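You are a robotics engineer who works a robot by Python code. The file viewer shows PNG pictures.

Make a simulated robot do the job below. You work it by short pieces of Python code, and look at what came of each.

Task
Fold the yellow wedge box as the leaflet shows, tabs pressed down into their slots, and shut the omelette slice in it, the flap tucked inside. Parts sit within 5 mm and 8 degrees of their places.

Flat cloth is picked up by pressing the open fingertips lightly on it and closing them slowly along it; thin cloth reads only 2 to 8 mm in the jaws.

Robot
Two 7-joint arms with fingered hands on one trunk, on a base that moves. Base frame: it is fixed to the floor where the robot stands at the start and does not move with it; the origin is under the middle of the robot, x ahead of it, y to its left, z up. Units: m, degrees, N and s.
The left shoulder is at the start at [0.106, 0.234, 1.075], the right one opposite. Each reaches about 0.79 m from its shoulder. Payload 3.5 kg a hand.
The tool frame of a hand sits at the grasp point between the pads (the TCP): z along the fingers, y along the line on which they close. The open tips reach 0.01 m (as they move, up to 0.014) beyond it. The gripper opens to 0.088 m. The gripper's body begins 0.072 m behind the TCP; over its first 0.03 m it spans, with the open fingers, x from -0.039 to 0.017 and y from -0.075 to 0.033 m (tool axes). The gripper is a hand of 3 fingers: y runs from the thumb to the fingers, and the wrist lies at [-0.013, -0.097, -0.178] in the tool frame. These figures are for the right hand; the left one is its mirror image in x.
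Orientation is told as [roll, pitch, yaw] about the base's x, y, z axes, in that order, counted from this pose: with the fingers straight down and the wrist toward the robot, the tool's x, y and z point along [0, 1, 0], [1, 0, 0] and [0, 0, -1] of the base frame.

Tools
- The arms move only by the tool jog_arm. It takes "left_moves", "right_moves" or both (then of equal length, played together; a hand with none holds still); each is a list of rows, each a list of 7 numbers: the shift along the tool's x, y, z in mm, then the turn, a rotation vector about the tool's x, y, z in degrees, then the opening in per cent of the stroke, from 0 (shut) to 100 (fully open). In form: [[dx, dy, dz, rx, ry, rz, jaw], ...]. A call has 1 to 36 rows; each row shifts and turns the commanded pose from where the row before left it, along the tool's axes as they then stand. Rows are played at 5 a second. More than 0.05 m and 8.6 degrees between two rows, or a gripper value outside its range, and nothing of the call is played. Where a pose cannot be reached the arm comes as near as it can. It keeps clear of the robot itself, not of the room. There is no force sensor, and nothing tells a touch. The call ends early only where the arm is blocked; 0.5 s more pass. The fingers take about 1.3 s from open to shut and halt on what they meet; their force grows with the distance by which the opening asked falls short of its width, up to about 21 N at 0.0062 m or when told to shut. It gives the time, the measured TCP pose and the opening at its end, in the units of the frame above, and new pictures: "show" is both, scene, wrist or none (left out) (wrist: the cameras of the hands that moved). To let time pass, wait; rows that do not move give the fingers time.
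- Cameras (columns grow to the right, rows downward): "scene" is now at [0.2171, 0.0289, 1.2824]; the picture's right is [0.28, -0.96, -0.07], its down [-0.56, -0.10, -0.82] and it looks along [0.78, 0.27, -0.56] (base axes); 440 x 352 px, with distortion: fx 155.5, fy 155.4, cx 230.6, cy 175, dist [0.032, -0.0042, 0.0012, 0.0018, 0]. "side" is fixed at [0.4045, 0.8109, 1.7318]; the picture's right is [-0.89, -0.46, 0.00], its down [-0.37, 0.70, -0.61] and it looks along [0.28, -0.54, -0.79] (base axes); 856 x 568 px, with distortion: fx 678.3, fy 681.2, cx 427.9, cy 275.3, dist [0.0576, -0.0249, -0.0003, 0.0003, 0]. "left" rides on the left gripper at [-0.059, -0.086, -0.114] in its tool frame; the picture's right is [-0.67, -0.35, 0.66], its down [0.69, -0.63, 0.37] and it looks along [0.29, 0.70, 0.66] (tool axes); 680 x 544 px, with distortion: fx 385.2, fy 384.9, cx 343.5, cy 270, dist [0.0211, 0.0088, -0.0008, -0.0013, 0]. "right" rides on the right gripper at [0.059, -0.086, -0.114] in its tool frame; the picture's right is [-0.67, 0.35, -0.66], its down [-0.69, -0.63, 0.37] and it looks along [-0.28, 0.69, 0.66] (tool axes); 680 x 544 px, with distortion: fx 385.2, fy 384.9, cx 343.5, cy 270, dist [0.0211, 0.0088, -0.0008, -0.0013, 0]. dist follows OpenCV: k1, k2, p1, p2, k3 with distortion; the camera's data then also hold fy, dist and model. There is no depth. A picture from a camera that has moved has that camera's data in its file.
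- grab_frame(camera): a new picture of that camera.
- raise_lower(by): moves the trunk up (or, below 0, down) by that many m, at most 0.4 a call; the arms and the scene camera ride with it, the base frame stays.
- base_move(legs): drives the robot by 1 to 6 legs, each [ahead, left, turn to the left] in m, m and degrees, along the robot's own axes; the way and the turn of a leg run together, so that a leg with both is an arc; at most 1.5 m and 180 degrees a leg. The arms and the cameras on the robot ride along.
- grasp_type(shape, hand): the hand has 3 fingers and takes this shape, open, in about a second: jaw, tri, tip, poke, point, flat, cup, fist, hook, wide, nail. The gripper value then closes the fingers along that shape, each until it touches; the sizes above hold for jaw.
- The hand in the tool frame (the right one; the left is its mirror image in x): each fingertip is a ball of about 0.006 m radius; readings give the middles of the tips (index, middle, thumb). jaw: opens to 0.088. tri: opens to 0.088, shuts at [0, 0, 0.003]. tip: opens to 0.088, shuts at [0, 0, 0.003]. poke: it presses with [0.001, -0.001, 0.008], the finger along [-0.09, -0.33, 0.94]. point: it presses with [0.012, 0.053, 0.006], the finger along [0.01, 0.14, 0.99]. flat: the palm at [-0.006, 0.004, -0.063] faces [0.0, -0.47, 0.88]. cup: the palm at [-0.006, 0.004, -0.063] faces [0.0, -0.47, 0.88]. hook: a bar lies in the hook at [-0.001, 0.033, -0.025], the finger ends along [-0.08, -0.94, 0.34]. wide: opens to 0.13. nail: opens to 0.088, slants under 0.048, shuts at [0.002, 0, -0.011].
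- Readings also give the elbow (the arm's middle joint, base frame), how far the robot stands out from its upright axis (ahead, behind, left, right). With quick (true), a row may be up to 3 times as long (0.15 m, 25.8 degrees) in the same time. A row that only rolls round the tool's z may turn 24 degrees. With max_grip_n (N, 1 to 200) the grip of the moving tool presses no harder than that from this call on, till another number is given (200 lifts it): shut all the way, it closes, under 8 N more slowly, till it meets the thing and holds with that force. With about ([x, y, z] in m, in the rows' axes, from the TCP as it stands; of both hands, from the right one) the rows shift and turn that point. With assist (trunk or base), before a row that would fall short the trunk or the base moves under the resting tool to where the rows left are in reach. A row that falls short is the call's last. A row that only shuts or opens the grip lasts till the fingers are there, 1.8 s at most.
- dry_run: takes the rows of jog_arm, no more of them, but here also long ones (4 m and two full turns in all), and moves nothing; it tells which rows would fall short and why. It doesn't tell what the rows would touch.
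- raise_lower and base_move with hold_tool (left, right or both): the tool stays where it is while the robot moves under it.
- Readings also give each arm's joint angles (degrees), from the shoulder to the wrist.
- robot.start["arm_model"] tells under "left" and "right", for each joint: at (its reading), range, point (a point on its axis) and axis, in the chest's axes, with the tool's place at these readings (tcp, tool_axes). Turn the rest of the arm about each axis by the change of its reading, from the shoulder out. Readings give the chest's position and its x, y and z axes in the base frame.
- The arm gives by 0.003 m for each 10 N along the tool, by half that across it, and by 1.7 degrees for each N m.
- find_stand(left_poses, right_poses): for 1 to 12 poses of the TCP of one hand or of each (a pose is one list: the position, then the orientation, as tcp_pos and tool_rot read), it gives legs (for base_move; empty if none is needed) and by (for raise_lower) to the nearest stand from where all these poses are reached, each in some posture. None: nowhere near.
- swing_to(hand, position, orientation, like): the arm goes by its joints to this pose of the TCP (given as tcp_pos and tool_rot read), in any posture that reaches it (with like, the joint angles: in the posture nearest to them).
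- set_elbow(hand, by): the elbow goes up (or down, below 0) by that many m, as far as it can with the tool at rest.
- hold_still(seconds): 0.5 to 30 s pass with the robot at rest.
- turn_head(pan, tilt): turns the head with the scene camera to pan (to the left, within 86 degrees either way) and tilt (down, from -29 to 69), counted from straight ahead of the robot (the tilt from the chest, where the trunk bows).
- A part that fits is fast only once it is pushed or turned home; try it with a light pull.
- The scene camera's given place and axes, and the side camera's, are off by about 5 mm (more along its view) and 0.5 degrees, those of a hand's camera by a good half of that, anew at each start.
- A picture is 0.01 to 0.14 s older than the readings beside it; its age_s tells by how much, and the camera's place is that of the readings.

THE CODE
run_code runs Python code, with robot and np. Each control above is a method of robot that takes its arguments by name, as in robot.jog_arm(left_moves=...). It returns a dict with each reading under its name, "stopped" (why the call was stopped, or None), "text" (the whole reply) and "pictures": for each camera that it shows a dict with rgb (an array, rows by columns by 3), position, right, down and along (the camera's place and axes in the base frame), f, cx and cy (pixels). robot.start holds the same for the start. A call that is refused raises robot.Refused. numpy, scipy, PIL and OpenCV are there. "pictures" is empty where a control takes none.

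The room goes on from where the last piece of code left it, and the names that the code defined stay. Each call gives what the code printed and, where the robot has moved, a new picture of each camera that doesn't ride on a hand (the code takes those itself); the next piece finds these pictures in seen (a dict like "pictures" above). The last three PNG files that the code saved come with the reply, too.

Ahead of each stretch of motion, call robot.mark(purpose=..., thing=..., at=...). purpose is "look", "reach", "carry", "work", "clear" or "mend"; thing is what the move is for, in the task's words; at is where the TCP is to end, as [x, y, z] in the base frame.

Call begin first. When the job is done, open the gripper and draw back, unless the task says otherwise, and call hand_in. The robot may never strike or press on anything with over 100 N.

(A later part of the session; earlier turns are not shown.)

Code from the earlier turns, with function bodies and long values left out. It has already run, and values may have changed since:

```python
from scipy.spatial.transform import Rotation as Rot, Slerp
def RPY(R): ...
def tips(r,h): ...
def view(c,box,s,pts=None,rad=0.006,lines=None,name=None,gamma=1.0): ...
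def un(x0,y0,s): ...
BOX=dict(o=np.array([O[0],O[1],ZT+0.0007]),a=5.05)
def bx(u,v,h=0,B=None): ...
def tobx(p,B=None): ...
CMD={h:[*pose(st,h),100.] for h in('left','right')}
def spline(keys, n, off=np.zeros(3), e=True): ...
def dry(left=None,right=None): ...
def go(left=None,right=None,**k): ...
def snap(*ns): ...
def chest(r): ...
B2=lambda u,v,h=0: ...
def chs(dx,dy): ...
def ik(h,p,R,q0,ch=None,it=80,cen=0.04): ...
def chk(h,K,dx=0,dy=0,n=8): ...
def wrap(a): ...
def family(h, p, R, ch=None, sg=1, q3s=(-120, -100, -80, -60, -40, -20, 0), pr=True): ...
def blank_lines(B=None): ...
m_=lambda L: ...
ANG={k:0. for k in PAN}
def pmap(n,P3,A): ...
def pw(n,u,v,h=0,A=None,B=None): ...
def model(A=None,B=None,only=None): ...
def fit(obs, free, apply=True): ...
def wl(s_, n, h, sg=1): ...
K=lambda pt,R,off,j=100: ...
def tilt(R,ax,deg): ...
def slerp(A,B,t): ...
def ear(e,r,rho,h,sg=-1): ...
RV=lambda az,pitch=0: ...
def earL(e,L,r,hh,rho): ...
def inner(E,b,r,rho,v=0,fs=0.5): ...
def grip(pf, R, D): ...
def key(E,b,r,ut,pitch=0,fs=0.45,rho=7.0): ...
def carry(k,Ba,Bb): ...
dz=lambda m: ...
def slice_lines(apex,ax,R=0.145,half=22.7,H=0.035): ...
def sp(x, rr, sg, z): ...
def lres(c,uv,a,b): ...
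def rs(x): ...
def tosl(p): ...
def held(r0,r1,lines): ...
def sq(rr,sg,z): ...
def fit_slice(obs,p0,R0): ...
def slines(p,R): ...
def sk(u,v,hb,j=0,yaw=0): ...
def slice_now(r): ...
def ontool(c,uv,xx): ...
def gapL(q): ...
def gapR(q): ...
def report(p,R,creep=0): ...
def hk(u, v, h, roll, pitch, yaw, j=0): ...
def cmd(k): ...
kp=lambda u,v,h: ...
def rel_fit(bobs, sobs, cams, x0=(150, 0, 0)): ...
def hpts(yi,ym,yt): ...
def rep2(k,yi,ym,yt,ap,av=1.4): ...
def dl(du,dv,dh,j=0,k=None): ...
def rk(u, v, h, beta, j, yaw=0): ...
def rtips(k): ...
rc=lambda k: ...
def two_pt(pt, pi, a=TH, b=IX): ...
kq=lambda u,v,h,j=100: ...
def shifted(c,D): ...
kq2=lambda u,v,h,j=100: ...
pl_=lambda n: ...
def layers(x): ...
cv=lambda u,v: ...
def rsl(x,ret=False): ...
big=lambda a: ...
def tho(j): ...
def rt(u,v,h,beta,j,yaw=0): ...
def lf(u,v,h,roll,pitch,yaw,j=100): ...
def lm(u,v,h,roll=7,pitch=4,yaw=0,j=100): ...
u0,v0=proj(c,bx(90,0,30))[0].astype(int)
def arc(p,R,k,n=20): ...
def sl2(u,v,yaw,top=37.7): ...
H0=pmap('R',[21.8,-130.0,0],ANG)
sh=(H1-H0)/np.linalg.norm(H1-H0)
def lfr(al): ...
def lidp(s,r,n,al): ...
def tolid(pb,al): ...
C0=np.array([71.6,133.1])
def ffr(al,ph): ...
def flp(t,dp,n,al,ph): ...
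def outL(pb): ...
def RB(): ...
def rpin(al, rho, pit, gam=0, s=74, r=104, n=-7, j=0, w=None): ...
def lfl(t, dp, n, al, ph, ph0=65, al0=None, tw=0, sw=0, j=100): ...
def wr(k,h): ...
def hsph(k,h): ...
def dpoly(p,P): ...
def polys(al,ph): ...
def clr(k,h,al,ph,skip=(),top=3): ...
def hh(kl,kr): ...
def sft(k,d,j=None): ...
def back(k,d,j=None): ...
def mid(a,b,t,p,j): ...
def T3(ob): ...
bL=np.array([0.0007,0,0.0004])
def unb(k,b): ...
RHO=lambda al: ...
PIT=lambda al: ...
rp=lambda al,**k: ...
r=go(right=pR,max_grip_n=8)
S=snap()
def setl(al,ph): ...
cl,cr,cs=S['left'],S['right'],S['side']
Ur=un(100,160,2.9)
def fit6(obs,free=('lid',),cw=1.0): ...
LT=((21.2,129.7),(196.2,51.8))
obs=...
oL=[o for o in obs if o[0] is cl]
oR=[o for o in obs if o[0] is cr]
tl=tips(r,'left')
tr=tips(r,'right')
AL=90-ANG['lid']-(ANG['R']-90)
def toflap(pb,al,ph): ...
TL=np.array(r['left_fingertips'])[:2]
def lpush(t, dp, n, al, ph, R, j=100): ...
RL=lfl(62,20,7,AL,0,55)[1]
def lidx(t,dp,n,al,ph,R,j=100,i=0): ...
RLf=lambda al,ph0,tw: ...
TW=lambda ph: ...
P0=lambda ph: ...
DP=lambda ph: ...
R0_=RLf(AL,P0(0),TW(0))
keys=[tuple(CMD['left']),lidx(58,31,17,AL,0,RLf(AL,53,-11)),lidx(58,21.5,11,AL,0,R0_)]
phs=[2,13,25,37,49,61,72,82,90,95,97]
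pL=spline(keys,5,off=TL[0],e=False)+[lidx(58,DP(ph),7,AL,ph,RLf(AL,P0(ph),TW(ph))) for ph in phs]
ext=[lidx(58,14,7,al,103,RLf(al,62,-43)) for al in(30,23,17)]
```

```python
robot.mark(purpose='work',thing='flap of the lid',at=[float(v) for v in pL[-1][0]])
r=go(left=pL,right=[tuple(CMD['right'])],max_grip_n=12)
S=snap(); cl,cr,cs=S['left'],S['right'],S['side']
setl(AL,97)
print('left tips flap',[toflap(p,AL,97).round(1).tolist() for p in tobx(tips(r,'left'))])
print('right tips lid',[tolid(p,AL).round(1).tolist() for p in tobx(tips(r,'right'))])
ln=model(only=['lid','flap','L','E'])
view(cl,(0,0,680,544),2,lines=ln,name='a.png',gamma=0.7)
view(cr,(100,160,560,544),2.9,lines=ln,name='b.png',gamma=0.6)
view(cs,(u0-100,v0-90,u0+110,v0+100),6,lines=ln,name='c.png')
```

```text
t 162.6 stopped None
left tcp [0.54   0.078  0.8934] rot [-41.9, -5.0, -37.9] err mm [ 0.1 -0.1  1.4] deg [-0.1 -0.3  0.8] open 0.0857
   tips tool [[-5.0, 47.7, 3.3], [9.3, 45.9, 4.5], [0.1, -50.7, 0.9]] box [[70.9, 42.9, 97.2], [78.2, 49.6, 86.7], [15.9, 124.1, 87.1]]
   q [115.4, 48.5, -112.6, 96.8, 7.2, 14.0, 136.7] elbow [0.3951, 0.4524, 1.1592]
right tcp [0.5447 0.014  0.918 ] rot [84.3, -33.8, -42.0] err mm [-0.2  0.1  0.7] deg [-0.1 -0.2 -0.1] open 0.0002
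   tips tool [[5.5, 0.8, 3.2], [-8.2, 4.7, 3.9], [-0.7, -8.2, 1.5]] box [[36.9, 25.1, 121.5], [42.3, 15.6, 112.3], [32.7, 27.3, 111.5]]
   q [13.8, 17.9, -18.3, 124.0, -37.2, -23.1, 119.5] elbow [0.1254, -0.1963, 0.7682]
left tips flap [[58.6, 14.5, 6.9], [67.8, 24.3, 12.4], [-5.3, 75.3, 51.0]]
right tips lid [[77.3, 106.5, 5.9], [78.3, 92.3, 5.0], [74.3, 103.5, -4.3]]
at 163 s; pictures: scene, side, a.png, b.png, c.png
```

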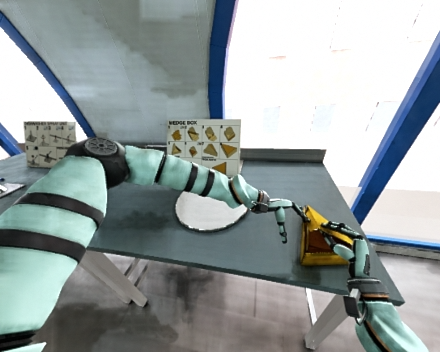

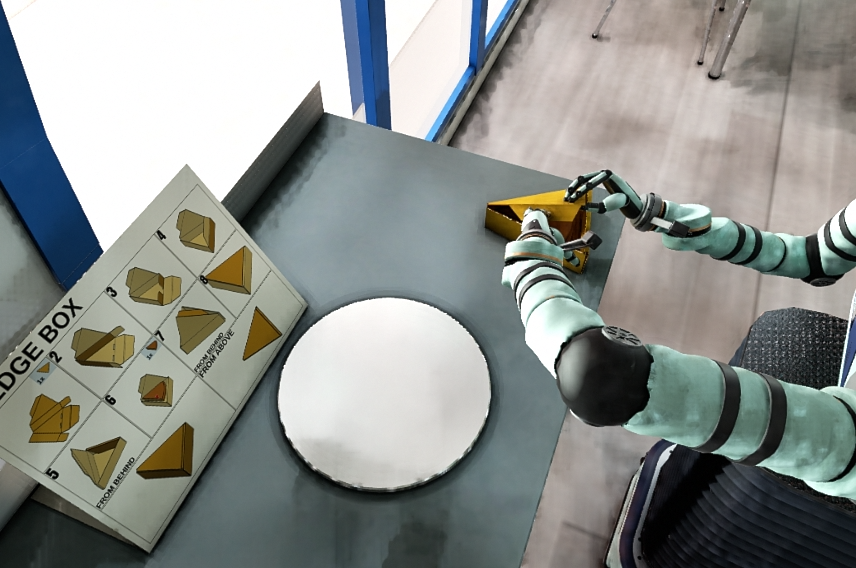

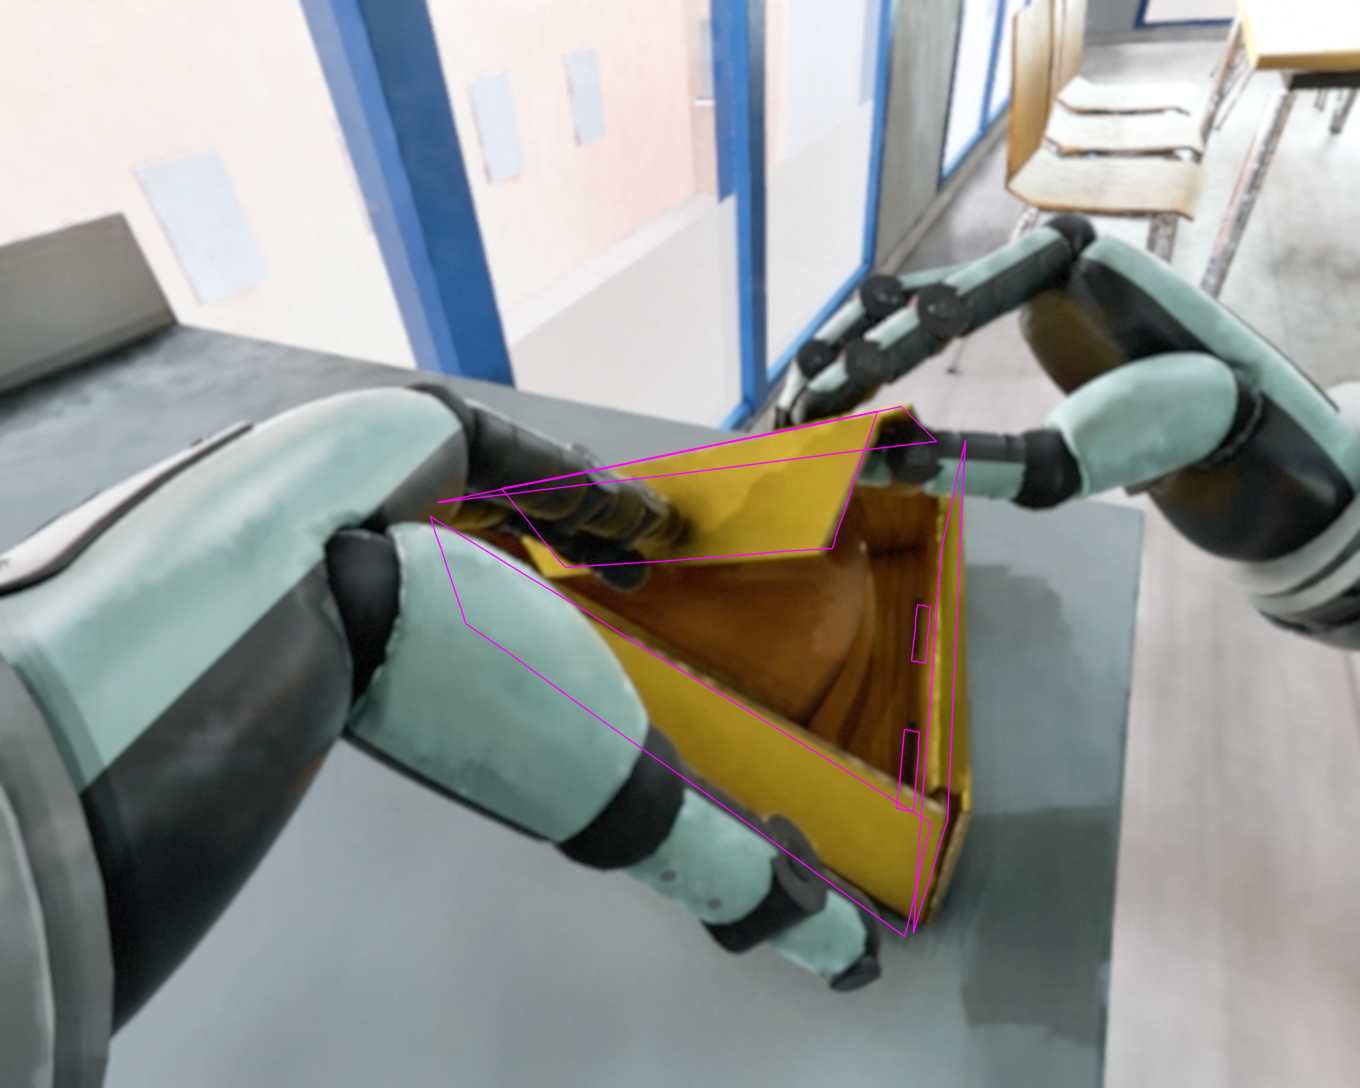

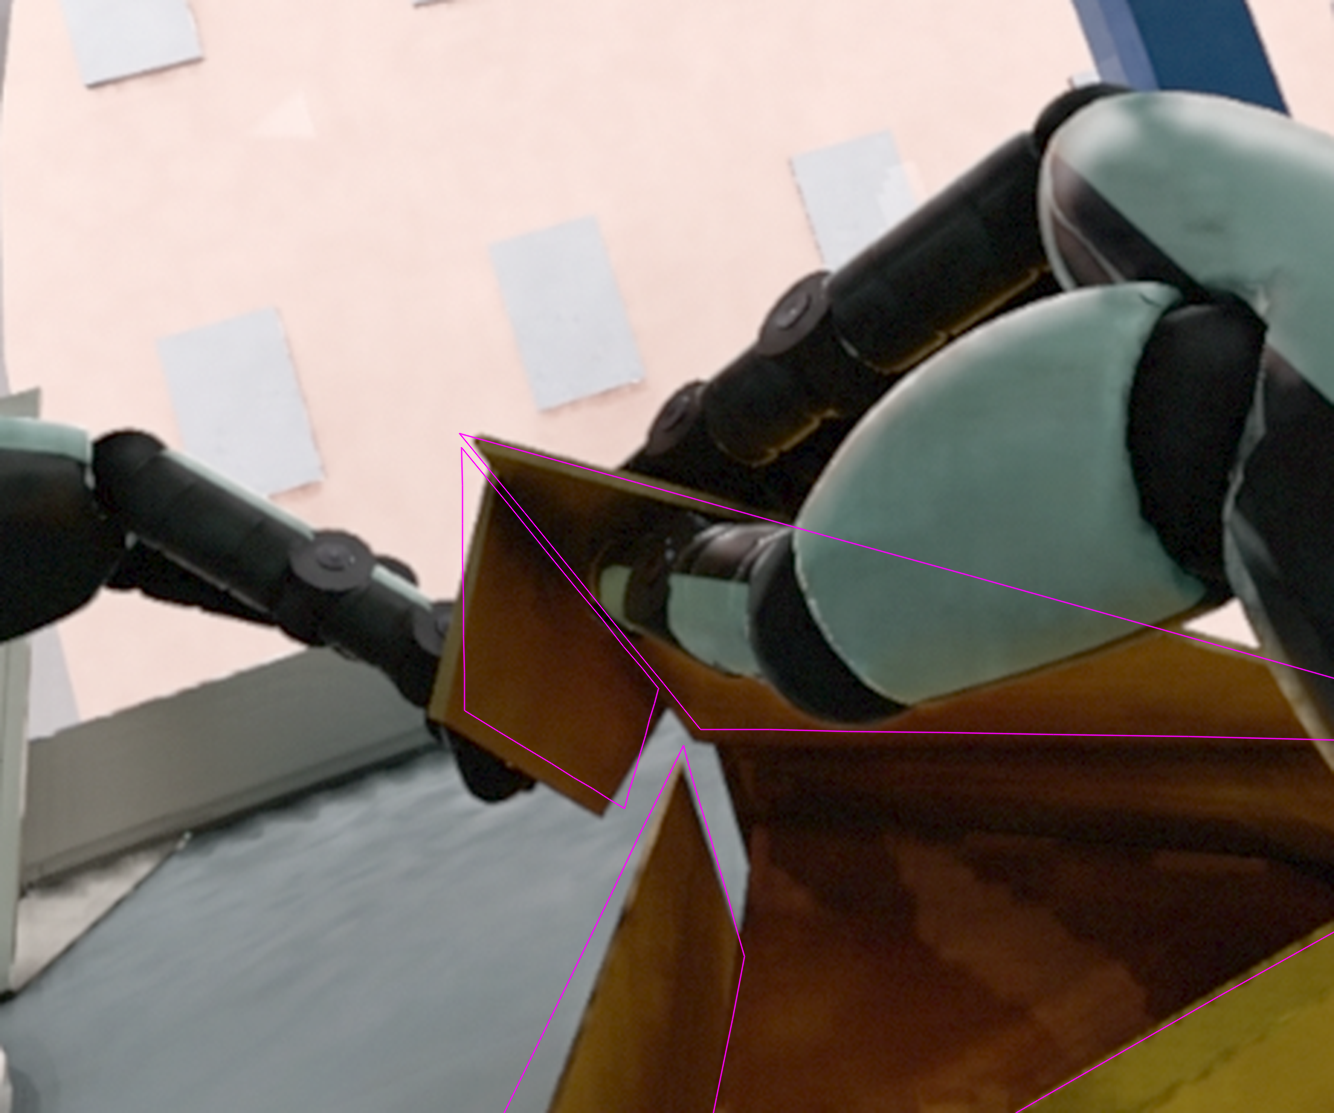

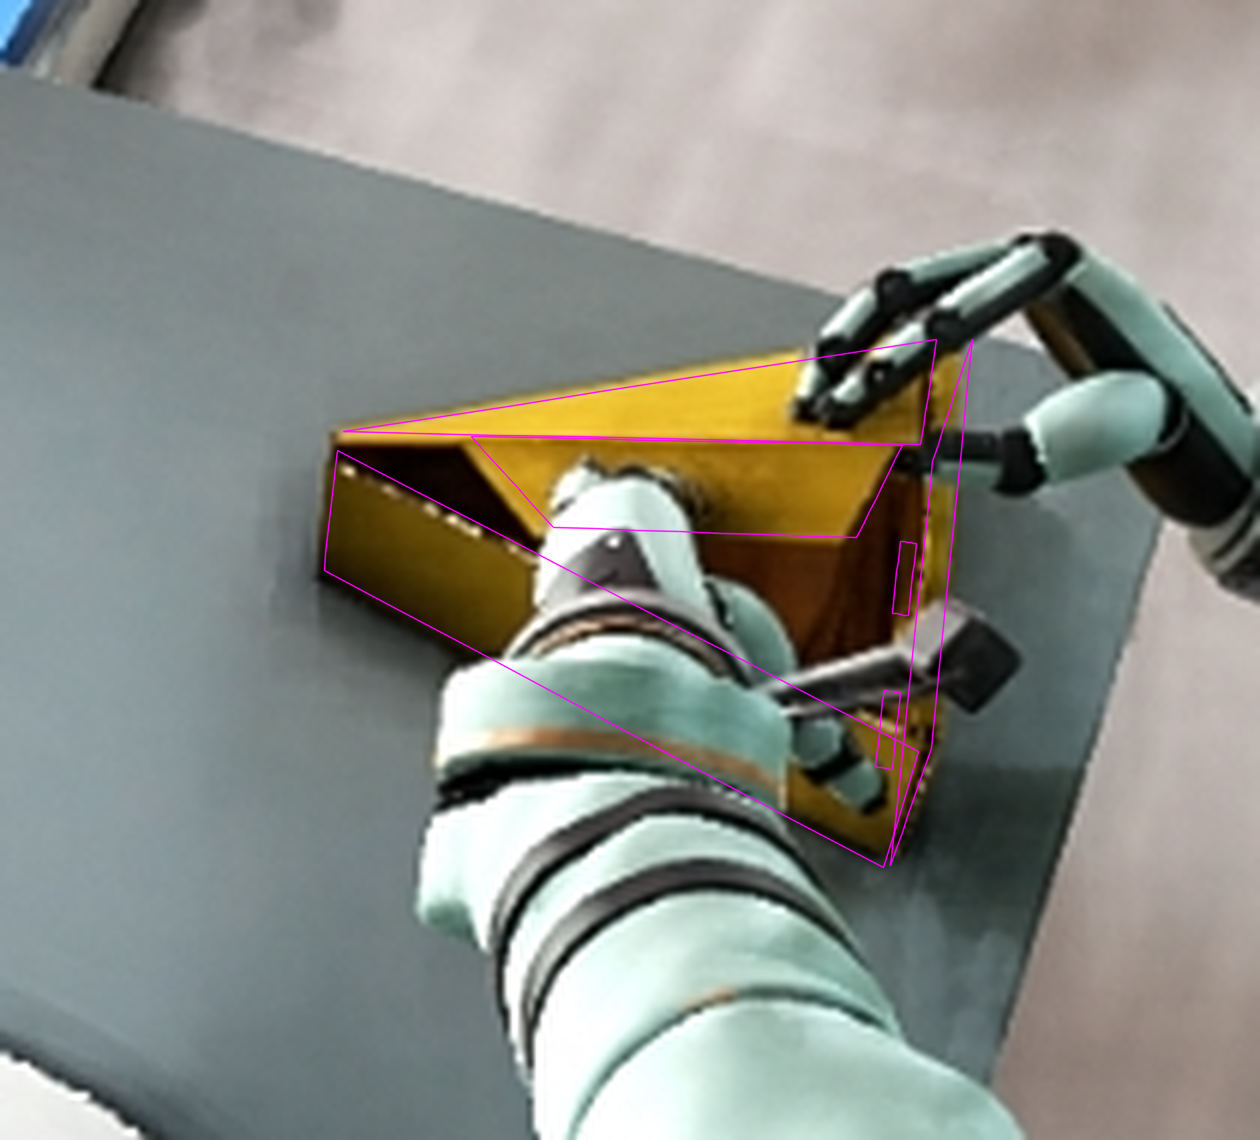

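```python
view(cl,(240,180,520,480),4,name='a.png',gamma=0.7,pts=tips(r,'left')[:2])
U2=un(0,0,2)
oL=[(cl,U2(912,407),'lid',(138.1,-226.9)),(cl,U2(880,416),'flap',(140.9,-223)),(cl,U2(829,549),'flap',(171.6,-216.6)),(cl,U2(548,577),'flap',(202.8,-128.3)),(cl,U2(943,812),'L',(21.2,129.7)),
 (cl,U2(966,808),'E',(-55.2,80.3)),(cl,U2(921,921),'floor',(0,81.8)),(cl,U2(680,668),'L',LT),(cl,U2(590,610),'L',LT),(cl,U2(620,467),'flap',((140.9,-223),(185.1,-97.9)))]
oR=[(cr,Ur(480,440),'lid',(138.1,-226.9)),(cr,Ur(492,475),'flap',(140.9,-223)),(cr,Ur(434,716),'flap',(171.6,-216.6)),(cr,Ur(600,812),'flap',(202.8,-128.3)),(cr,Ur(665,708),'flap',(185.1,-97.9)),(cr,Ur(683,765),'L',(196.2,51.8)),(cr,Ur(548,1110),'L',LT)]
Us6=un(u0-100,v0-90,6)
oS=[(cs,Us6(333,432),'R',(196.8,-53)),(cs,Us6(322,575),'floor',(175,3.8)),(cs,Us6(855,543),'flap',(171.6,-216.6)),(cs,Us6(540,537),'flap',(202.8,-128.3)),(cs,Us6(460,446),'flap',(185.1,-97.9)),(cs,Us6(345,468),'L',LT),(cs,Us6(520,552),'L',LT)]
for ob,fr in((oL,['x','y','z','a','lid','flap']),(oR,['x','y','z','lid','flap'])): fit(ob,fr,apply=False)
A,f,x=fit6(oL+oR+oS,('lid','flap','L'),cw=0.7)
```

```text
res [-0.5 -0.   3.2 -2.2 -0.7  1.5  0.7 -0.2  1.7 -0.8 -1.9 -0.7 -1.5  1.5 -1.3  2.6  0.9]
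box [ 0.5181 -0.019   0.801 ] table [[ 47.5 142.5   0.5]
 [ 47.4 142.5   0.5]
 [ 47.5 142.5   0.5]] a 17.7 {'L': 90.6, 'R': 90.7, 'eL': 114.0, 'eR': 114.0, 'lid': 53.3, 'flap': 83.8, 'E': 88.3, 'S': 85.0, 'I': 95.0}
res [ 1.9  4.2 -1.8 -3.  -0.1 -0.6 -0.2  2.2  0.9 -0.3  2.3  0.1  2.8]
box [ 0.518  -0.0155  0.7956] table [[ 47.4 146.   -4.9]
 [ 47.3 146.   -4.9]
 [ 47.4 146.   -4.9]] a 14.8 {'L': 90.6, 'R': 90.7, 'eL': 114.0, 'eR': 114.0, 'lid': 51.3, 'flap': 82.8, 'E': 88.3, 'S': 85.0, 'I': 95.0}
res [-1.7 -0.1  2.1 -2.2 -3.2  1.4  1.8 -0.9  1.4  0.9 -1.5 -0.1  0.3 -0.3 -1.7  1.5  1.1  2.8  2.6 -1.2 -4.4  0.3  0.3 -0.9  1.9 -0.3 -1.5 -0.  -1.   0.3  0.8
  1.1  0.2  0.1 -1.7  0.  -0.1  0.1  1.3 -0.6 -0.3 -0.2 -0.3 -0.   0.5 -0.3 -0.3 -0.5  0.7  0.3  0.1]
shift [-1.  -6.  -0.4] rot [-1.3  0.7  1.9] {'lid': 52.8, 'flap': 80.2, 'L': 89.8} alpha 36.5
floor corners [[-3.7, 75.8, -2.2], [173.8, 3.5, -2.8], [174.0, -4.0, -2.6], [1.7, -87.7, 1.5]]
at 163 s; pictures: a.png
```

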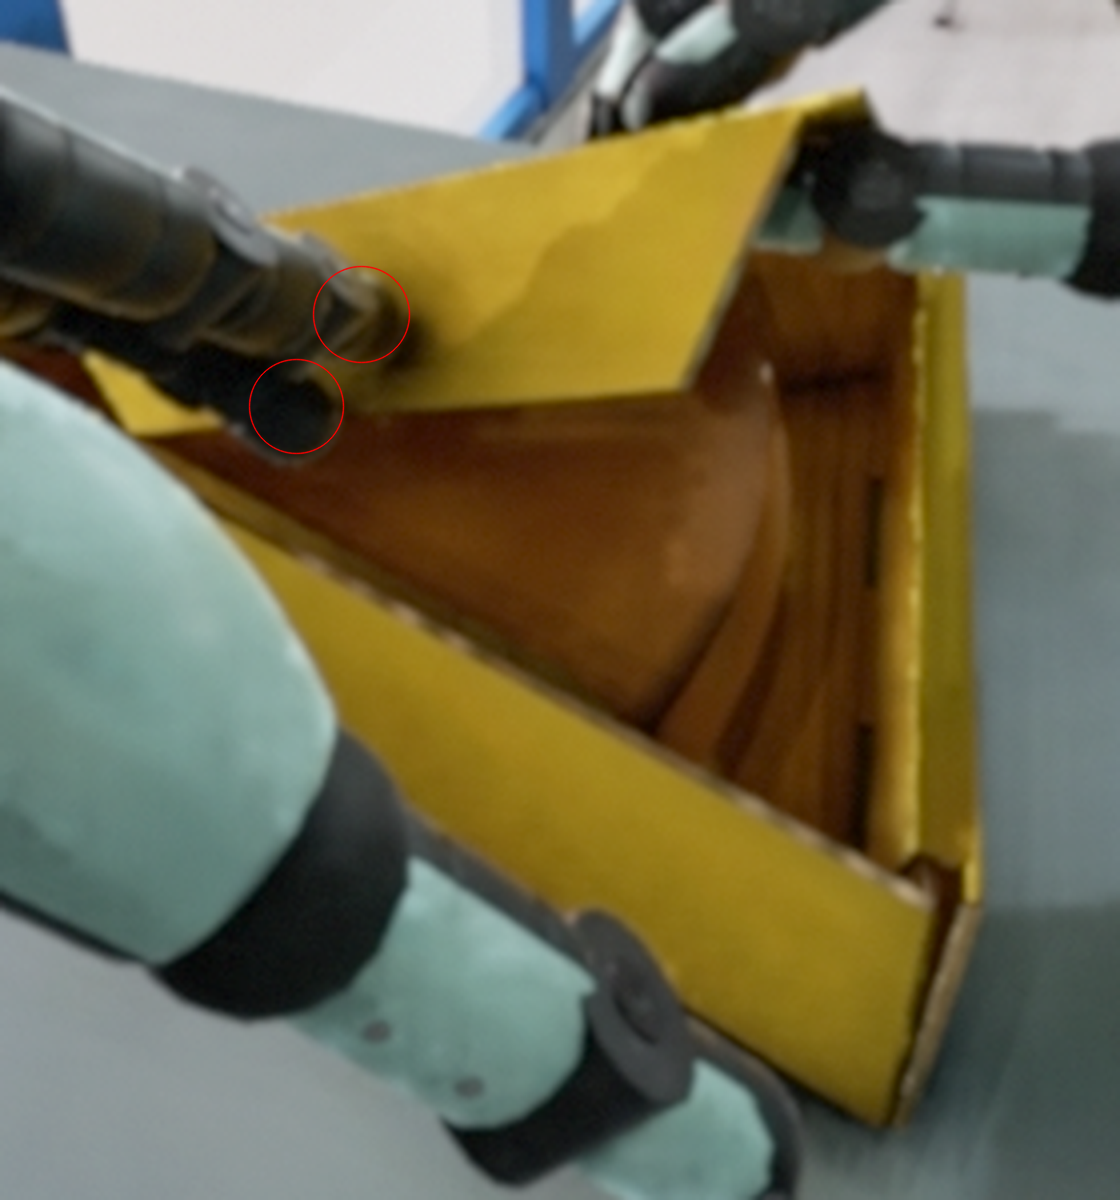

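```python
A,B=fit(oL+oR+oS,['x','y','z','a','lid','flap'],apply=True); a_=BOX['a']; AL=90-ANG['lid']-(ANG['R']-90); PH=ANG['flap']; print(AL,PH)
print('left tips flap',[toflap(p,AL,PH).round(1).tolist() for p in tobx(tips(r,'left'))])
print('right tips lid',[tolid(p,AL).round(1).tolist() for p in tobx(tips(r,'right'))])
print('corner',outL(flp(110,26.8,1,AL,PH)).round(1),flp(110,26.8,0,AL,PH).round(1))
TL=np.array(r['left_fingertips'])[:2]
def about(k,p,ax,deg):
    Q=Rot.from_rotvec(np.array(ax)/np.linalg.norm(ax)*deg,degrees=True).as_matrix(); return (p+Q@(k[0]-p),Q@k[1],k[2])
def hinge(k,dal): return about(k,bx(*H0),RB()@sh,dal)
kR1=tuple(CMD['right']); kL1=tuple(CMD['left']); pi0=tips(r,'left')[0]; f0=toflap(tobx(pi0),AL,PH); off0=pi0-(kL1[0]+kL1[1]@TL[0]); print(f0,off0*1000)
def lfol(al,ph,dp,up,t=None,n=None):
    # index tip follows the flap; hand turned upright about the crease by 'up'
    R=Rot.from_rotvec(RB()@ffr(AL,0)[0]*up,degrees=True).as_matrix()@kL1[1]
    return (bx(*flp(f0[0] if t is None else t,dp,f0[2] if n is None else n,al,ph))-R@TL[0]-off0,R,100)
for al,ph,up in((AL,PH,0),(32,103,0),(32,103,4),(26,103,7),(22,103,10),(19,103,10)):
    k=lfol(al,ph,15,up); kr=hinge(kR1,al-AL); tp=tobx(k[0]+off0+TL@k[1].T)
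    print(round(al),[toflap(p,al,ph).round(1).tolist() for p in tp],'mid h %.1f out %.1f'%(tp[1][2],outL(tp[1])),'z.n',(k[1][:,2]@RB()@ffr(al,ph)[2]).round(2),'corner %.1f %.1f'%(outL(flp(110,26.8,1,al,ph)),flp(110,26.8,0,al,ph)[2]),clr(k,'left',al,ph,skip=('idxT',),top=3),clr(kr,'right',al,ph,skip=('thT','idxT','midT'),top=4),hh(k,kr))
```

```text
res [-0.1  1.8  3.7 -0.4 -2.1  2.3  1.6 -0.6  0.7  0.4 -2.9  0.7 -2.2  2.1 -1.9  1.3  1.8  5.3  1.8  1.1 -5.3  1.5 -0.9 -2.1  0.1 -1.5 -3.2 -1.1 -3.3  2.3  1.3
  1.1  0.3  0.5 -0.5  0.1  0.7  0.1  2.  -0.6 -0.9 -0.8]
box [ 0.5172 -0.0197  0.7993] table [[ 46.6 141.8  -1.2]
 [ 46.5 141.8  -1.2]
 [ 46.6 141.8  -1.2]] a 16.7 {'L': 90.6, 'R': 90.7, 'eL': 114.0, 'eR': 114.0, 'lid': 53.1, 'flap': 80.8, 'E': 88.3, 'S': 85.0, 'I': 95.0}
36.22755190129369 80.7988026807751
left tips flap [[58.7, 14.9, 6.0], [68.1, 25.6, 8.5], [-3.6, 85.8, 34.3]]
right tips lid [[79.7, 109.5, 6.8], [80.3, 95.3, 5.7], [76.8, 106.7, -3.6]]
corner 4.1 [112.3  35.4  65.3]
[58.706  14.8599  6.0318] [0.4923 0.3394 1.5958]
36 [[58.7, 15.0, 6.0], [68.1, 25.7, 8.4]] mid h 88.5 out 4.8 z.n -0.94 corner 4.1 65.3 [('midT-flap', 1), ('idxM-flap', 13), ('idxM-lid', 15)] [('thM-lid', 3), ('midM-lid', 11), ('thM-flap', 16), ('thB-lid', 16)] (31, 'idxT', 'thT')
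32 [[58.7, 15.0, 6.0], [67.6, 24.1, 12.9]] mid h 78.1 out 2.3 z.n -0.71 corner -5.0 57.3 [('midT-flap', 5), ('idxM-flap', 7), ('idxM-lid', 9)] [('thM-lid', 3), ('thM-flap', 11), ('midM-lid', 11), ('thB-lid', 16)] (29, 'idxT', 'midT')
32 [[58.7, 15.0, 6.0], [67.6, 23.7, 13.5]] mid h 78.6 out 2.8 z.n -0.66 corner -5.0 57.3 [('midT-flap', 5), ('idxM-flap', 6), ('idxM-lid', 7)] [('thM-lid', 3), ('thM-flap', 11), ('midM-lid', 11), ('thB-lid', 16)] (29, 'idxT', 'midT')
26 [[58.7, 15.0, 6.0], [66.9, 23.3, 14.6]] mid h 69.8 out 5.3 z.n -0.56 corner -4.9 51.5 [('idxM-flap', 4), ('idxM-lid', 5), ('midT-flap', 6)] [('thM-lid', 3), ('thM-flap', 11), ('midM-lid', 11), ('thB-lid', 16)] (29, 'idxT', 'midT')
22 [[58.7, 15.0, 6.0], [66.4, 22.8, 15.4]] mid h 63.9 out 6.7 z.n -0.48 corner -5.0 47.6 [('idxM-flap', 2), ('idxM-lid', 4), ('midT-L', 6)] [('thM-lid', 3), ('thM-flap', 11), ('midM-lid', 11), ('thB-E', 15)] (29, 'idxT', 'midT')
19 [[58.7, 15.0, 6.0], [66.0, 22.8, 15.8]] mid h 59.1 out 7.3 z.n -0.45 corner -5.3 44.8 [('idxM-flap', 1), ('midT-L', 2), ('idxM-lid', 3)] [('thM-lid', 3), ('wrist-table', 9), ('thB-E', 10), ('thB-S', 10)] (29, 'idxT', 'midT')
at 163 s; pictures: none, as the robot has not moved
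```

```python
seq=[(35.6,86),(34.6,93),(33.4,99),(32.4,102),(32,103)]
pL=[lfol(al,ph,15,0) for al,ph in seq]; pR=[hinge(kR1,al-AL) for al,ph in seq]
robot.mark(purpose='work',thing='flap of the lid',at=[float(v) for v in pL[-1][0]])
r=go(left=pL,right=pR)
S=snap(); cl,cr,cs=S['left'],S['right'],S['side']
AL1=AL; setl(32,103)
print('left tips flap',[toflap(p,32,103).round(1).tolist() for p in tobx(tips(r,'left'))])
print('right tips lid',[tolid(p,32).round(1).tolist() for p in tobx(tips(r,'right'))])
ln=model(only=['lid','flap','L','E'])
view(cl,(220,160,520,480),4,name='a.png',gamma=0.7)
view(cr,(190,280,420,544),5,name='b.png',gamma=0.5)
view(cr,(190,280,420,544),5,name='c.png',gamma=0.5,lines=ln)
```

```text
t 164.2 stopped None
left tcp [0.5357 0.0767 0.8837] rot [-41.9, -4.9, -38.1] err mm [-0.4  0.6  2.2] deg [-0.  -0.2  0.6] open 0.0871
   tips tool [[-4.9, 49.2, 1.9], [8.5, 50.0, 4.2], [0.1, -50.7, 0.9]] box [[69.6, 44.2, 90.5], [77.5, 47.7, 79.9], [16.0, 128.0, 79.3]]
   q [113.6, 48.2, -111.8, 97.2, 7.4, 12.5, 136.0] elbow [0.3961, 0.4518, 1.1471]
right tcp [0.5433 0.0175 0.9119] rot [83.6, -38.0, -41.5] err mm [1.4 0.2 0.7] deg [-0.2 -0.2 -0. ] open 0.0002
   tips tool [[5.5, 0.8, 3.2], [-8.2, 4.7, 3.9], [0.1, -8.6, 2.4]] box [[37.6, 32.3, 117.1], [43.0, 22.1, 108.7], [34.3, 35.1, 107.2]]
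   q [12.5, 15.7, -17.3, 122.3, -43.9, -17.0, 118.0] elbow [0.1196, -0.1855, 0.7646]
left tips flap [[59.0, 13.0, 6.9], [69.0, 21.2, 11.3], [-7.7, 63.4, 61.9]]
right tips lid [[80.8, 108.7, 7.4], [81.5, 94.5, 6.4], [78.9, 106.7, -3.1]]
at 164 s; pictures: scene, side, a.png, b.png, c.png
```

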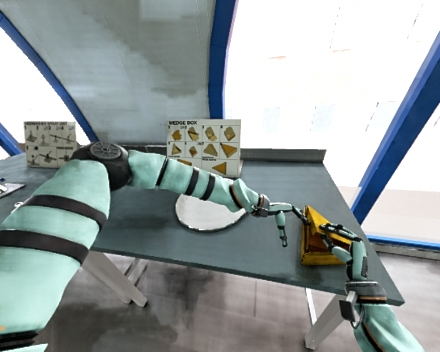

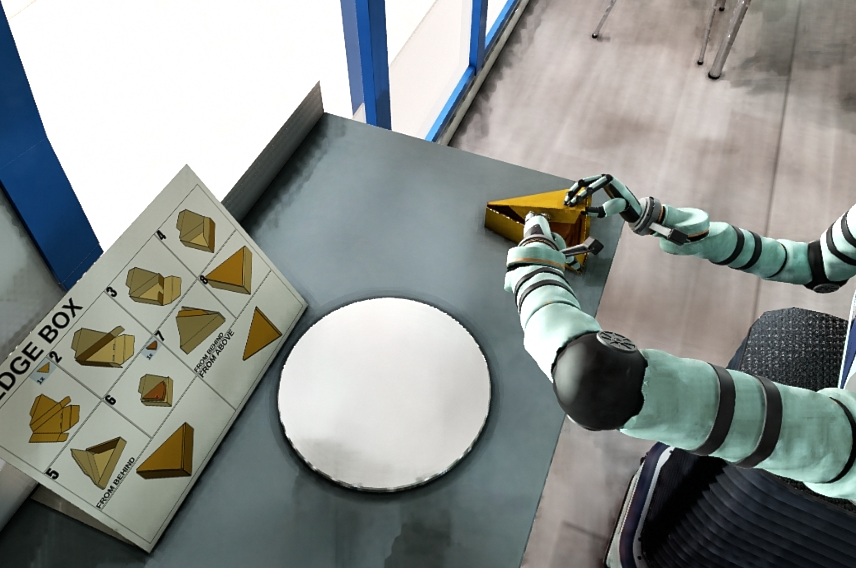

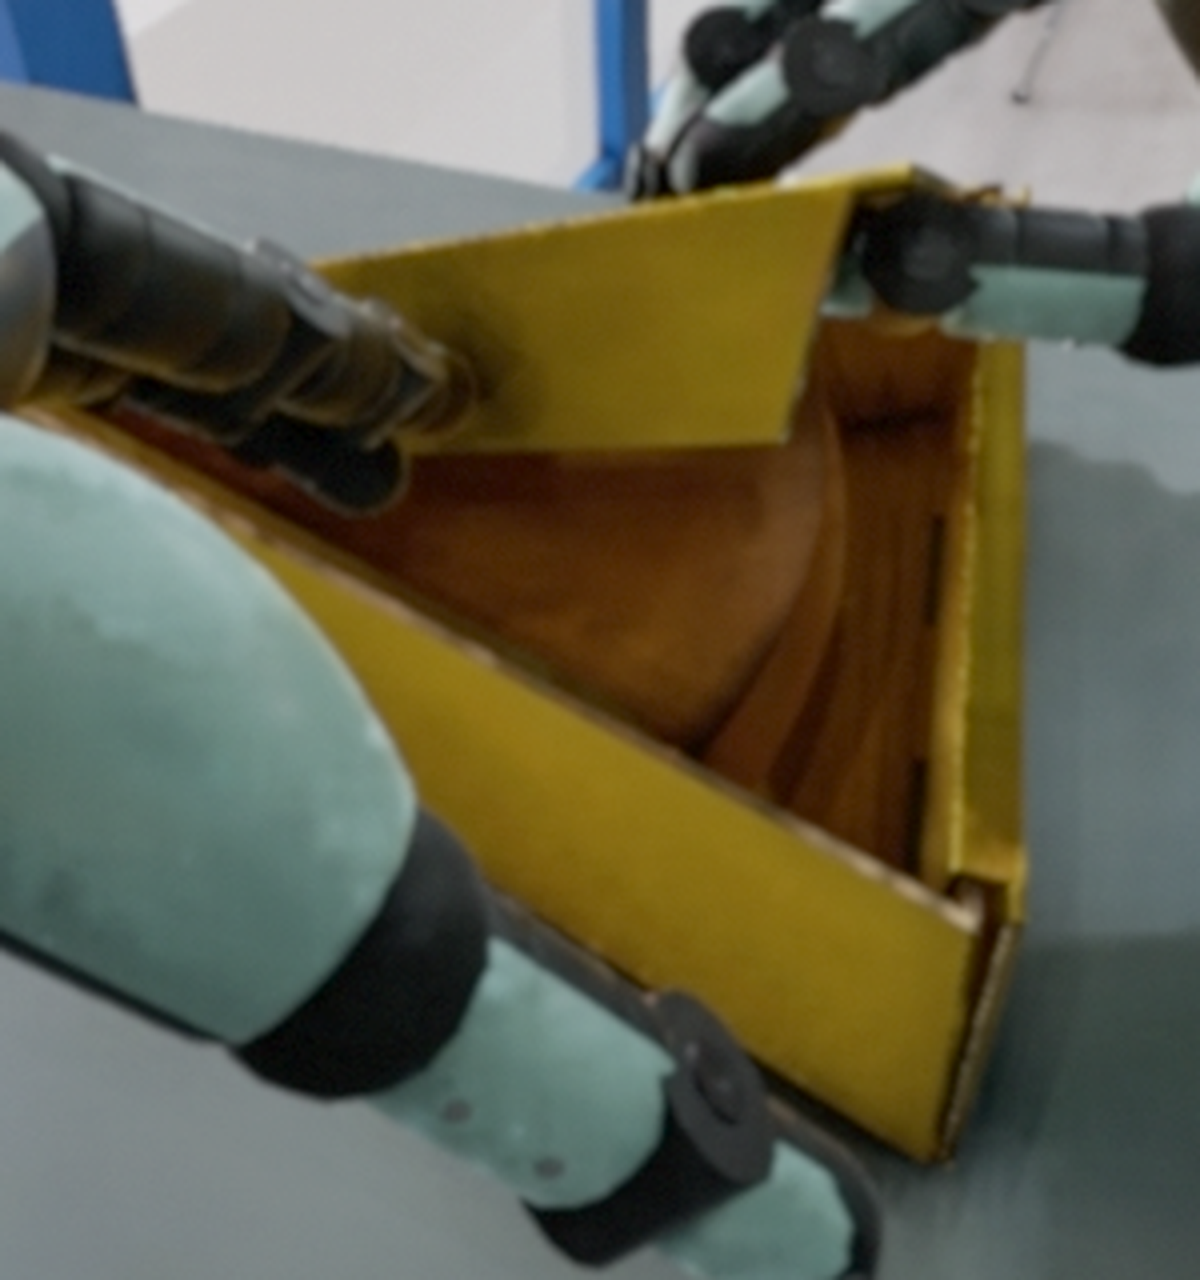

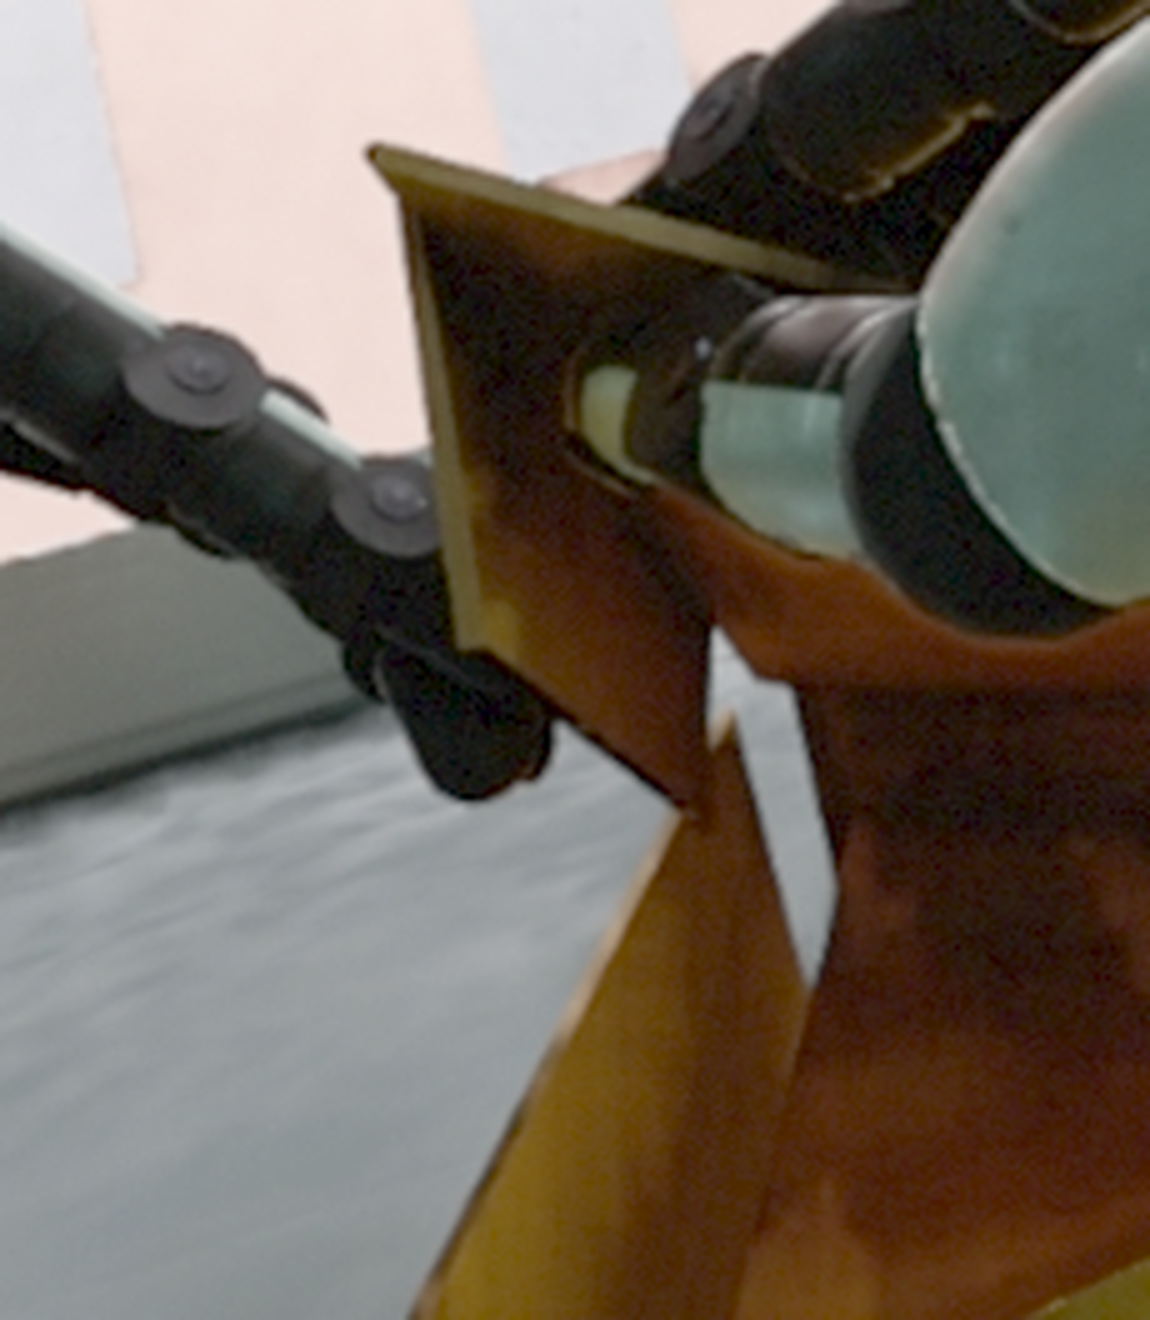

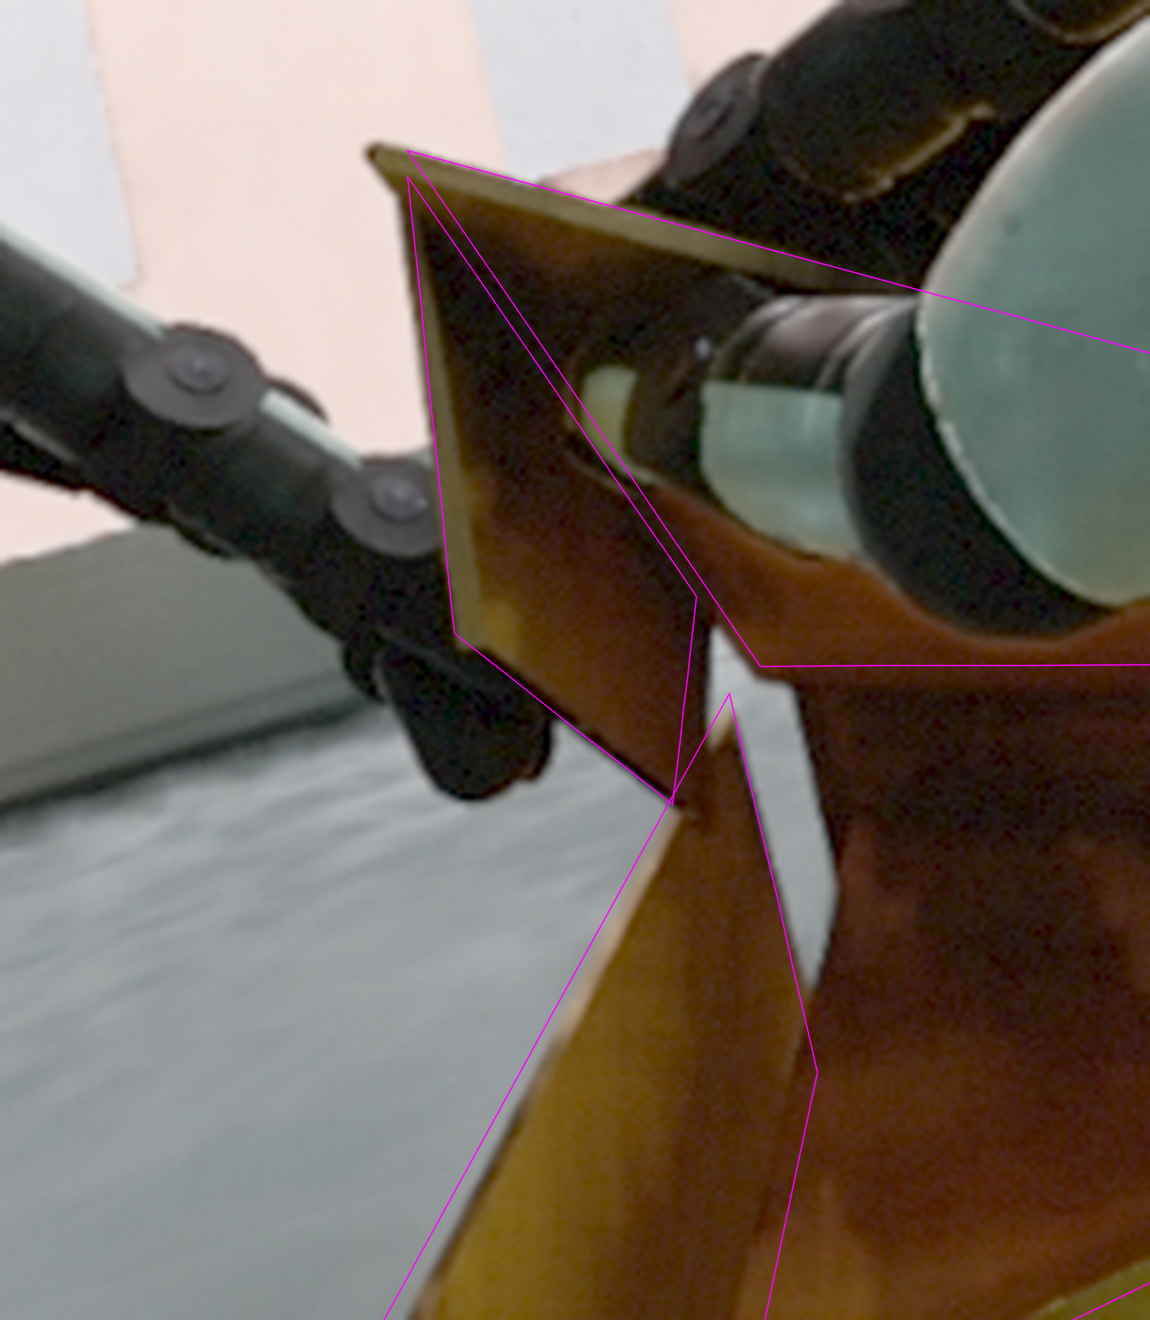

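```python
Ua=un(220,160,4); Ub=un(190,280,5)
oL=[(cl,Ua(912,167),'lid',(138.1,-226.9)),(cl,Ua(850,190),'flap',(140.9,-223)),(cl,Ua(785,442),'flap',(171.6,-216.6)),(cl,Ua(420,452),'flap',((171.6,-216.6),(202.8,-128.3))),(cl,Ua(975,922),'L',(21.2,129.7)),
 (cl,Ua(1020,918),'E',(-55.2,80.3)),(cl,Ua(938,1160),'floor',(0,81.8)),(cl,Ua(480,652),'L',LT),(cl,Ua(235,525),'L',LT),(cl,Ua(320,268),'flap',((140.9,-223),(185.1,-97.9))),(cl,Ua(1024,195),'E',(-55.2,-80.3))]
oR=[(cr,Ub(372,150),'lid',(138.1,-226.9)),(cr,Ub(412,200),'flap',(140.9,-223)),(cr,Ub(468,648),'flap',(171.6,-216.6)),(cr,Ub(692,815),'flap',(202.8,-128.3)),(cr,Ub(708,620),'flap',(185.1,-97.9)),(cr,Ub(730,715),'L',(196.2,51.8)),(cr,Ub(420,1310),'L',LT)]
fit(oL,['x','y','z','a','lid','flap'],apply=False)
A,f,x=fit6(oL+oR,('lid','flap'),cw=0.7)
cn=tobx(f('flap',(202.8,-128.3))); w0,w1=tobx(f('L',LT[0])),tobx(f('L',LT[1])); d=(w1-w0)/np.linalg.norm(w1-w0); q=cn-w0-d*((cn-w0)@d); print('corner rel rim',q.round(1))
A,B=fit(oL+oR,['x','y','z','a','lid','flap'],apply=True); a_=BOX['a']; AL=90-ANG['lid']-(ANG['R']-90); PH=ANG['flap']; print(AL,PH)
TL=np.array(r['left_fingertips'])[:2]
kR1=tuple(CMD['right']); kL1=tuple(CMD['left']); pi0=tips(r,'left')[0]; f0=toflap(tobx(pi0),AL,PH); off0=pi0-(kL1[0]+kL1[1]@TL[0]); print(f0,off0*1000)
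def ltop(t,m,n,al,R,i=1,j=100): return (bx(*flp(t,m,n,al,0))-R@TL[i]-off0,R,j)
als=[AL-1.6,AL-4.2,AL-7,23,21.3]; ALE=19
pL=[lfol(al,PH,f0[1],0) for al in als]; pR=[hinge(kR1,al-AL) for al in als+[19.9,ALE]]
RL=kL1[1]
keys=[pL[-1],lfol(20,PH,9,0,t=60,n=11),ltop(72,14,4,ALE,RL),ltop(76,4,12.5,ALE,RL),ltop(79,-9,12,ALE,RL),ltop(80,-13,7.5,ALE,RL)]
pL+=spline(keys,7,e=False)
for i,k in enumerate(pL):
    al=(als+[19.9]+[ALE]*9)[i]; ph=PH if i<5 else 90; kr=pR[min(i,len(pR)-1)]; tp=tobx(k[0]+off0+TL@k[1].T)
    print(i,round(al,1),[toflap(p,al,0).round(1).tolist() for p in tp],'corner %.1f %.1f'%(outL(flp(110,26.8,1,al,ph)),flp(110,26.8,0,al,ph)[2]),clr((k[0]+off0,k[1],100),'left',al,ph,top=3),clr(kr,'right',al,ph,skip=('thT','idxT','midT'),top=2),hh(k,kr))
dry(left=pL,right=pR)
```

```text
res [ 0.9  1.2  4.1 -2.6 -0.  -0.9  1.1  0.4  0.6 -2.9 -0.2 -3.3  0.8  0.  -1.4  1.2 -1.8 -0.8]
box [ 0.5212 -0.0222  0.797 ] table [[ 50.6 139.3  -3.5]
 [ 50.5 139.3  -3.5]
 [ 50.6 139.3  -3.5]] a 16.7 {'L': 90.6, 'R': 90.7, 'eL': 114.0, 'eR': 114.0, 'lid': 56.3, 'flap': 102.3, 'E': 88.3, 'S': 85.0, 'I': 95.0}
res [-0.9  2.   2.  -1.7  0.2 -0.9  0.9  1.3  0.6 -1.9 -0.2 -1.   0.6  0.1 -1.2  1.6 -0.2 -4.9  6.5  3.4 -1.3 -1.4  0.2 -0.9 -0.6  1.6 -0.9 -0.5  1.7  0.1  0.6
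  0.8 -0.4  0.6 -0.8  0.4 -0.6]
shift [ 1.  -1.9 -0. ] rot [-0.8  0.9 -0.2] {'lid': 56.8, 'flap': 105.1} alpha 32.5
floor corners [[1.3, 79.9, -1.1], [176.0, 1.3, -2.8], [176.0, -6.3, -2.7], [0.8, -83.7, 1.1]]
corner rel rim [-2.6 -5.8  5.3]
res [ 1.   4.7  4.   0.8 -0.   1.9  2.3  0.2  1.8 -2.9  1.  -3.6  2.6  1.  -0.5  2.1 -1.9 -1.6 11.9  0.7  3.8 -4.3  2.1 -5.  -1.7 -3.5 -0.7 -5.2  1.  -5.   2.8]
box [ 0.5209 -0.0204  0.7986] table [[ 50.3 141.1  -1.9]
 [ 50.2 141.1  -1.9]
 [ 50.3 141.1  -1.9]] a 16.7 {'L': 90.6, 'R': 90.7, 'eL': 114.0, 'eR': 114.0, 'lid': 57.1, 'flap': 103.6, 'E': 88.3, 'S': 85.0, 'I': 95.0}
32.210497924516176 103.55307424064593
[55.3072 14.2229  7.5823] [-0.1198  0.952   2.3073]
0 30.6 [[55.3, 4.0, -15.6], [65.1, 6.5, -24.7]] corner -5.1 55.9 [('idxT-flap', 0), ('midT-flap', 7), ('idxT-lid', 7)] [('thM-lid', 4), ('midM-lid', 10)] (29, 'idxT', 'midT')
1 28.0 [[55.3, 4.0, -15.6], [64.8, 6.8, -24.9]] corner -5.1 53.4 [('idxT-flap', 0), ('idxT-lid', 7), ('midT-flap', 7)] [('thM-lid', 4), ('midM-lid', 10)] (29, 'idxT', 'midT')
2 25.2 [[55.3, 4.0, -15.6], [64.5, 7.1, -25.2]] corner -5.1 50.7 [('idxT-flap', 0), ('idxT-lid', 7), ('idxM-flap', 7)] [('thM-lid', 4), ('midM-lid', 10)] (29, 'idxT', 'midT')
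3 23 [[55.3, 4.0, -15.6], [64.2, 7.4, -25.3]] corner -5.2 48.6 [('idxT-flap', 0), ('idxT-lid', 6), ('idxM-flap', 7)] [('thM-lid', 4), ('midM-lid', 10)] (29, 'idxT', 'midT')
4 21.3 [[55.3, 4.0, -15.6], [64.0, 7.6, -25.5]] corner -5.3 47.0 [('idxT-flap', 0), ('idxT-lid', 6), ('midT-L', 7)] [('thM-lid', 4), ('midM-lid', 10)] (29, 'idxT', 'midT')
5 19.9 [[60.8, 9.0, -9.8], [69.4, 12.7, -19.8]] corner 0.8 46.4 [('idxT-flap', 1), ('idxT-lid', 7), ('midT-flap', 8)] [('thM-lid', 4), ('midM-lid', 10)] (33, 'idxT', 'midT')
6 19 [[62.3, 10.4, 1.0], [70.7, 14.2, -9.0]] corner 0.7 45.5 [('idxT-flap', 3), ('idxT-lid', 5), ('midT-flap', 9)] [('thM-lid', 4), ('wrist-table', 9)] (33, 'idxT', 'midT')
7 19 [[63.0, 10.6, 11.3], [71.4, 14.4, 1.3]] corner 0.7 45.5 [('idxT-flap', 8), ('midT-flap', 10), ('idxT-lid', 10)] [('thM-lid', 4), ('wrist-table', 9)] (33, 'idxT', 'midT')
8 19 [[65.3, 7.3, 18.1], [73.7, 11.1, 8.0]] corner 0.7 45.5 [('midT-flap', 9), ('midT-lid', 11), ('idxT-flap', 13)] [('thM-lid', 4), ('wrist-table', 9)] (34, 'idxT', 'midT')
9 19 [[67.8, -0.8, 22.8], [76.2, 3.0, 12.8]] corner 0.7 45.5 [('midT-flap', 8), ('midT-lid', 8), ('idxT-lid', 16)] [('thM-lid', 4), ('wrist-table', 9)] (34, 'idxT', 'midT')
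10 19 [[70.0, -10.3, 22.8], [78.4, -6.5, 12.8]] corner 0.7 45.5 [('midT-lid', 7), ('midT-flap', 8), ('idxT-lid', 16)] [('thM-lid', 4), ('wrist-table', 9)] (33, 'idxT', 'midT')
11 19 [[71.6, -16.8, 17.5], [80.0, -13.0, 7.5]] corner 0.7 45.5 [('midT-lid', 2), ('midT-flap', 7), ('idxT-lid', 11)] [('thM-lid', 4), ('wrist-table', 9)] (32, 'idxT', 'midT')
{'left_moves': (12, (np.float64(10.4), np.float64(0.0))), 'right_moves': (12, (np.float64(5.2), np.float64(2.8)))}
every row is in reach
left fingertips at the last pose, as now bent (base frame): [[0.588, 0.017, 0.89], [0.595, 0.022, 0.879], [0.514, 0.081, 0.879]]
right fingertips at the last pose, as now bent (base frame): [[0.536, 0.032, 0.893], [0.545, 0.023, 0.888], [0.533, 0.032, 0.883]]
at 164 s; pictures: scene, side
```

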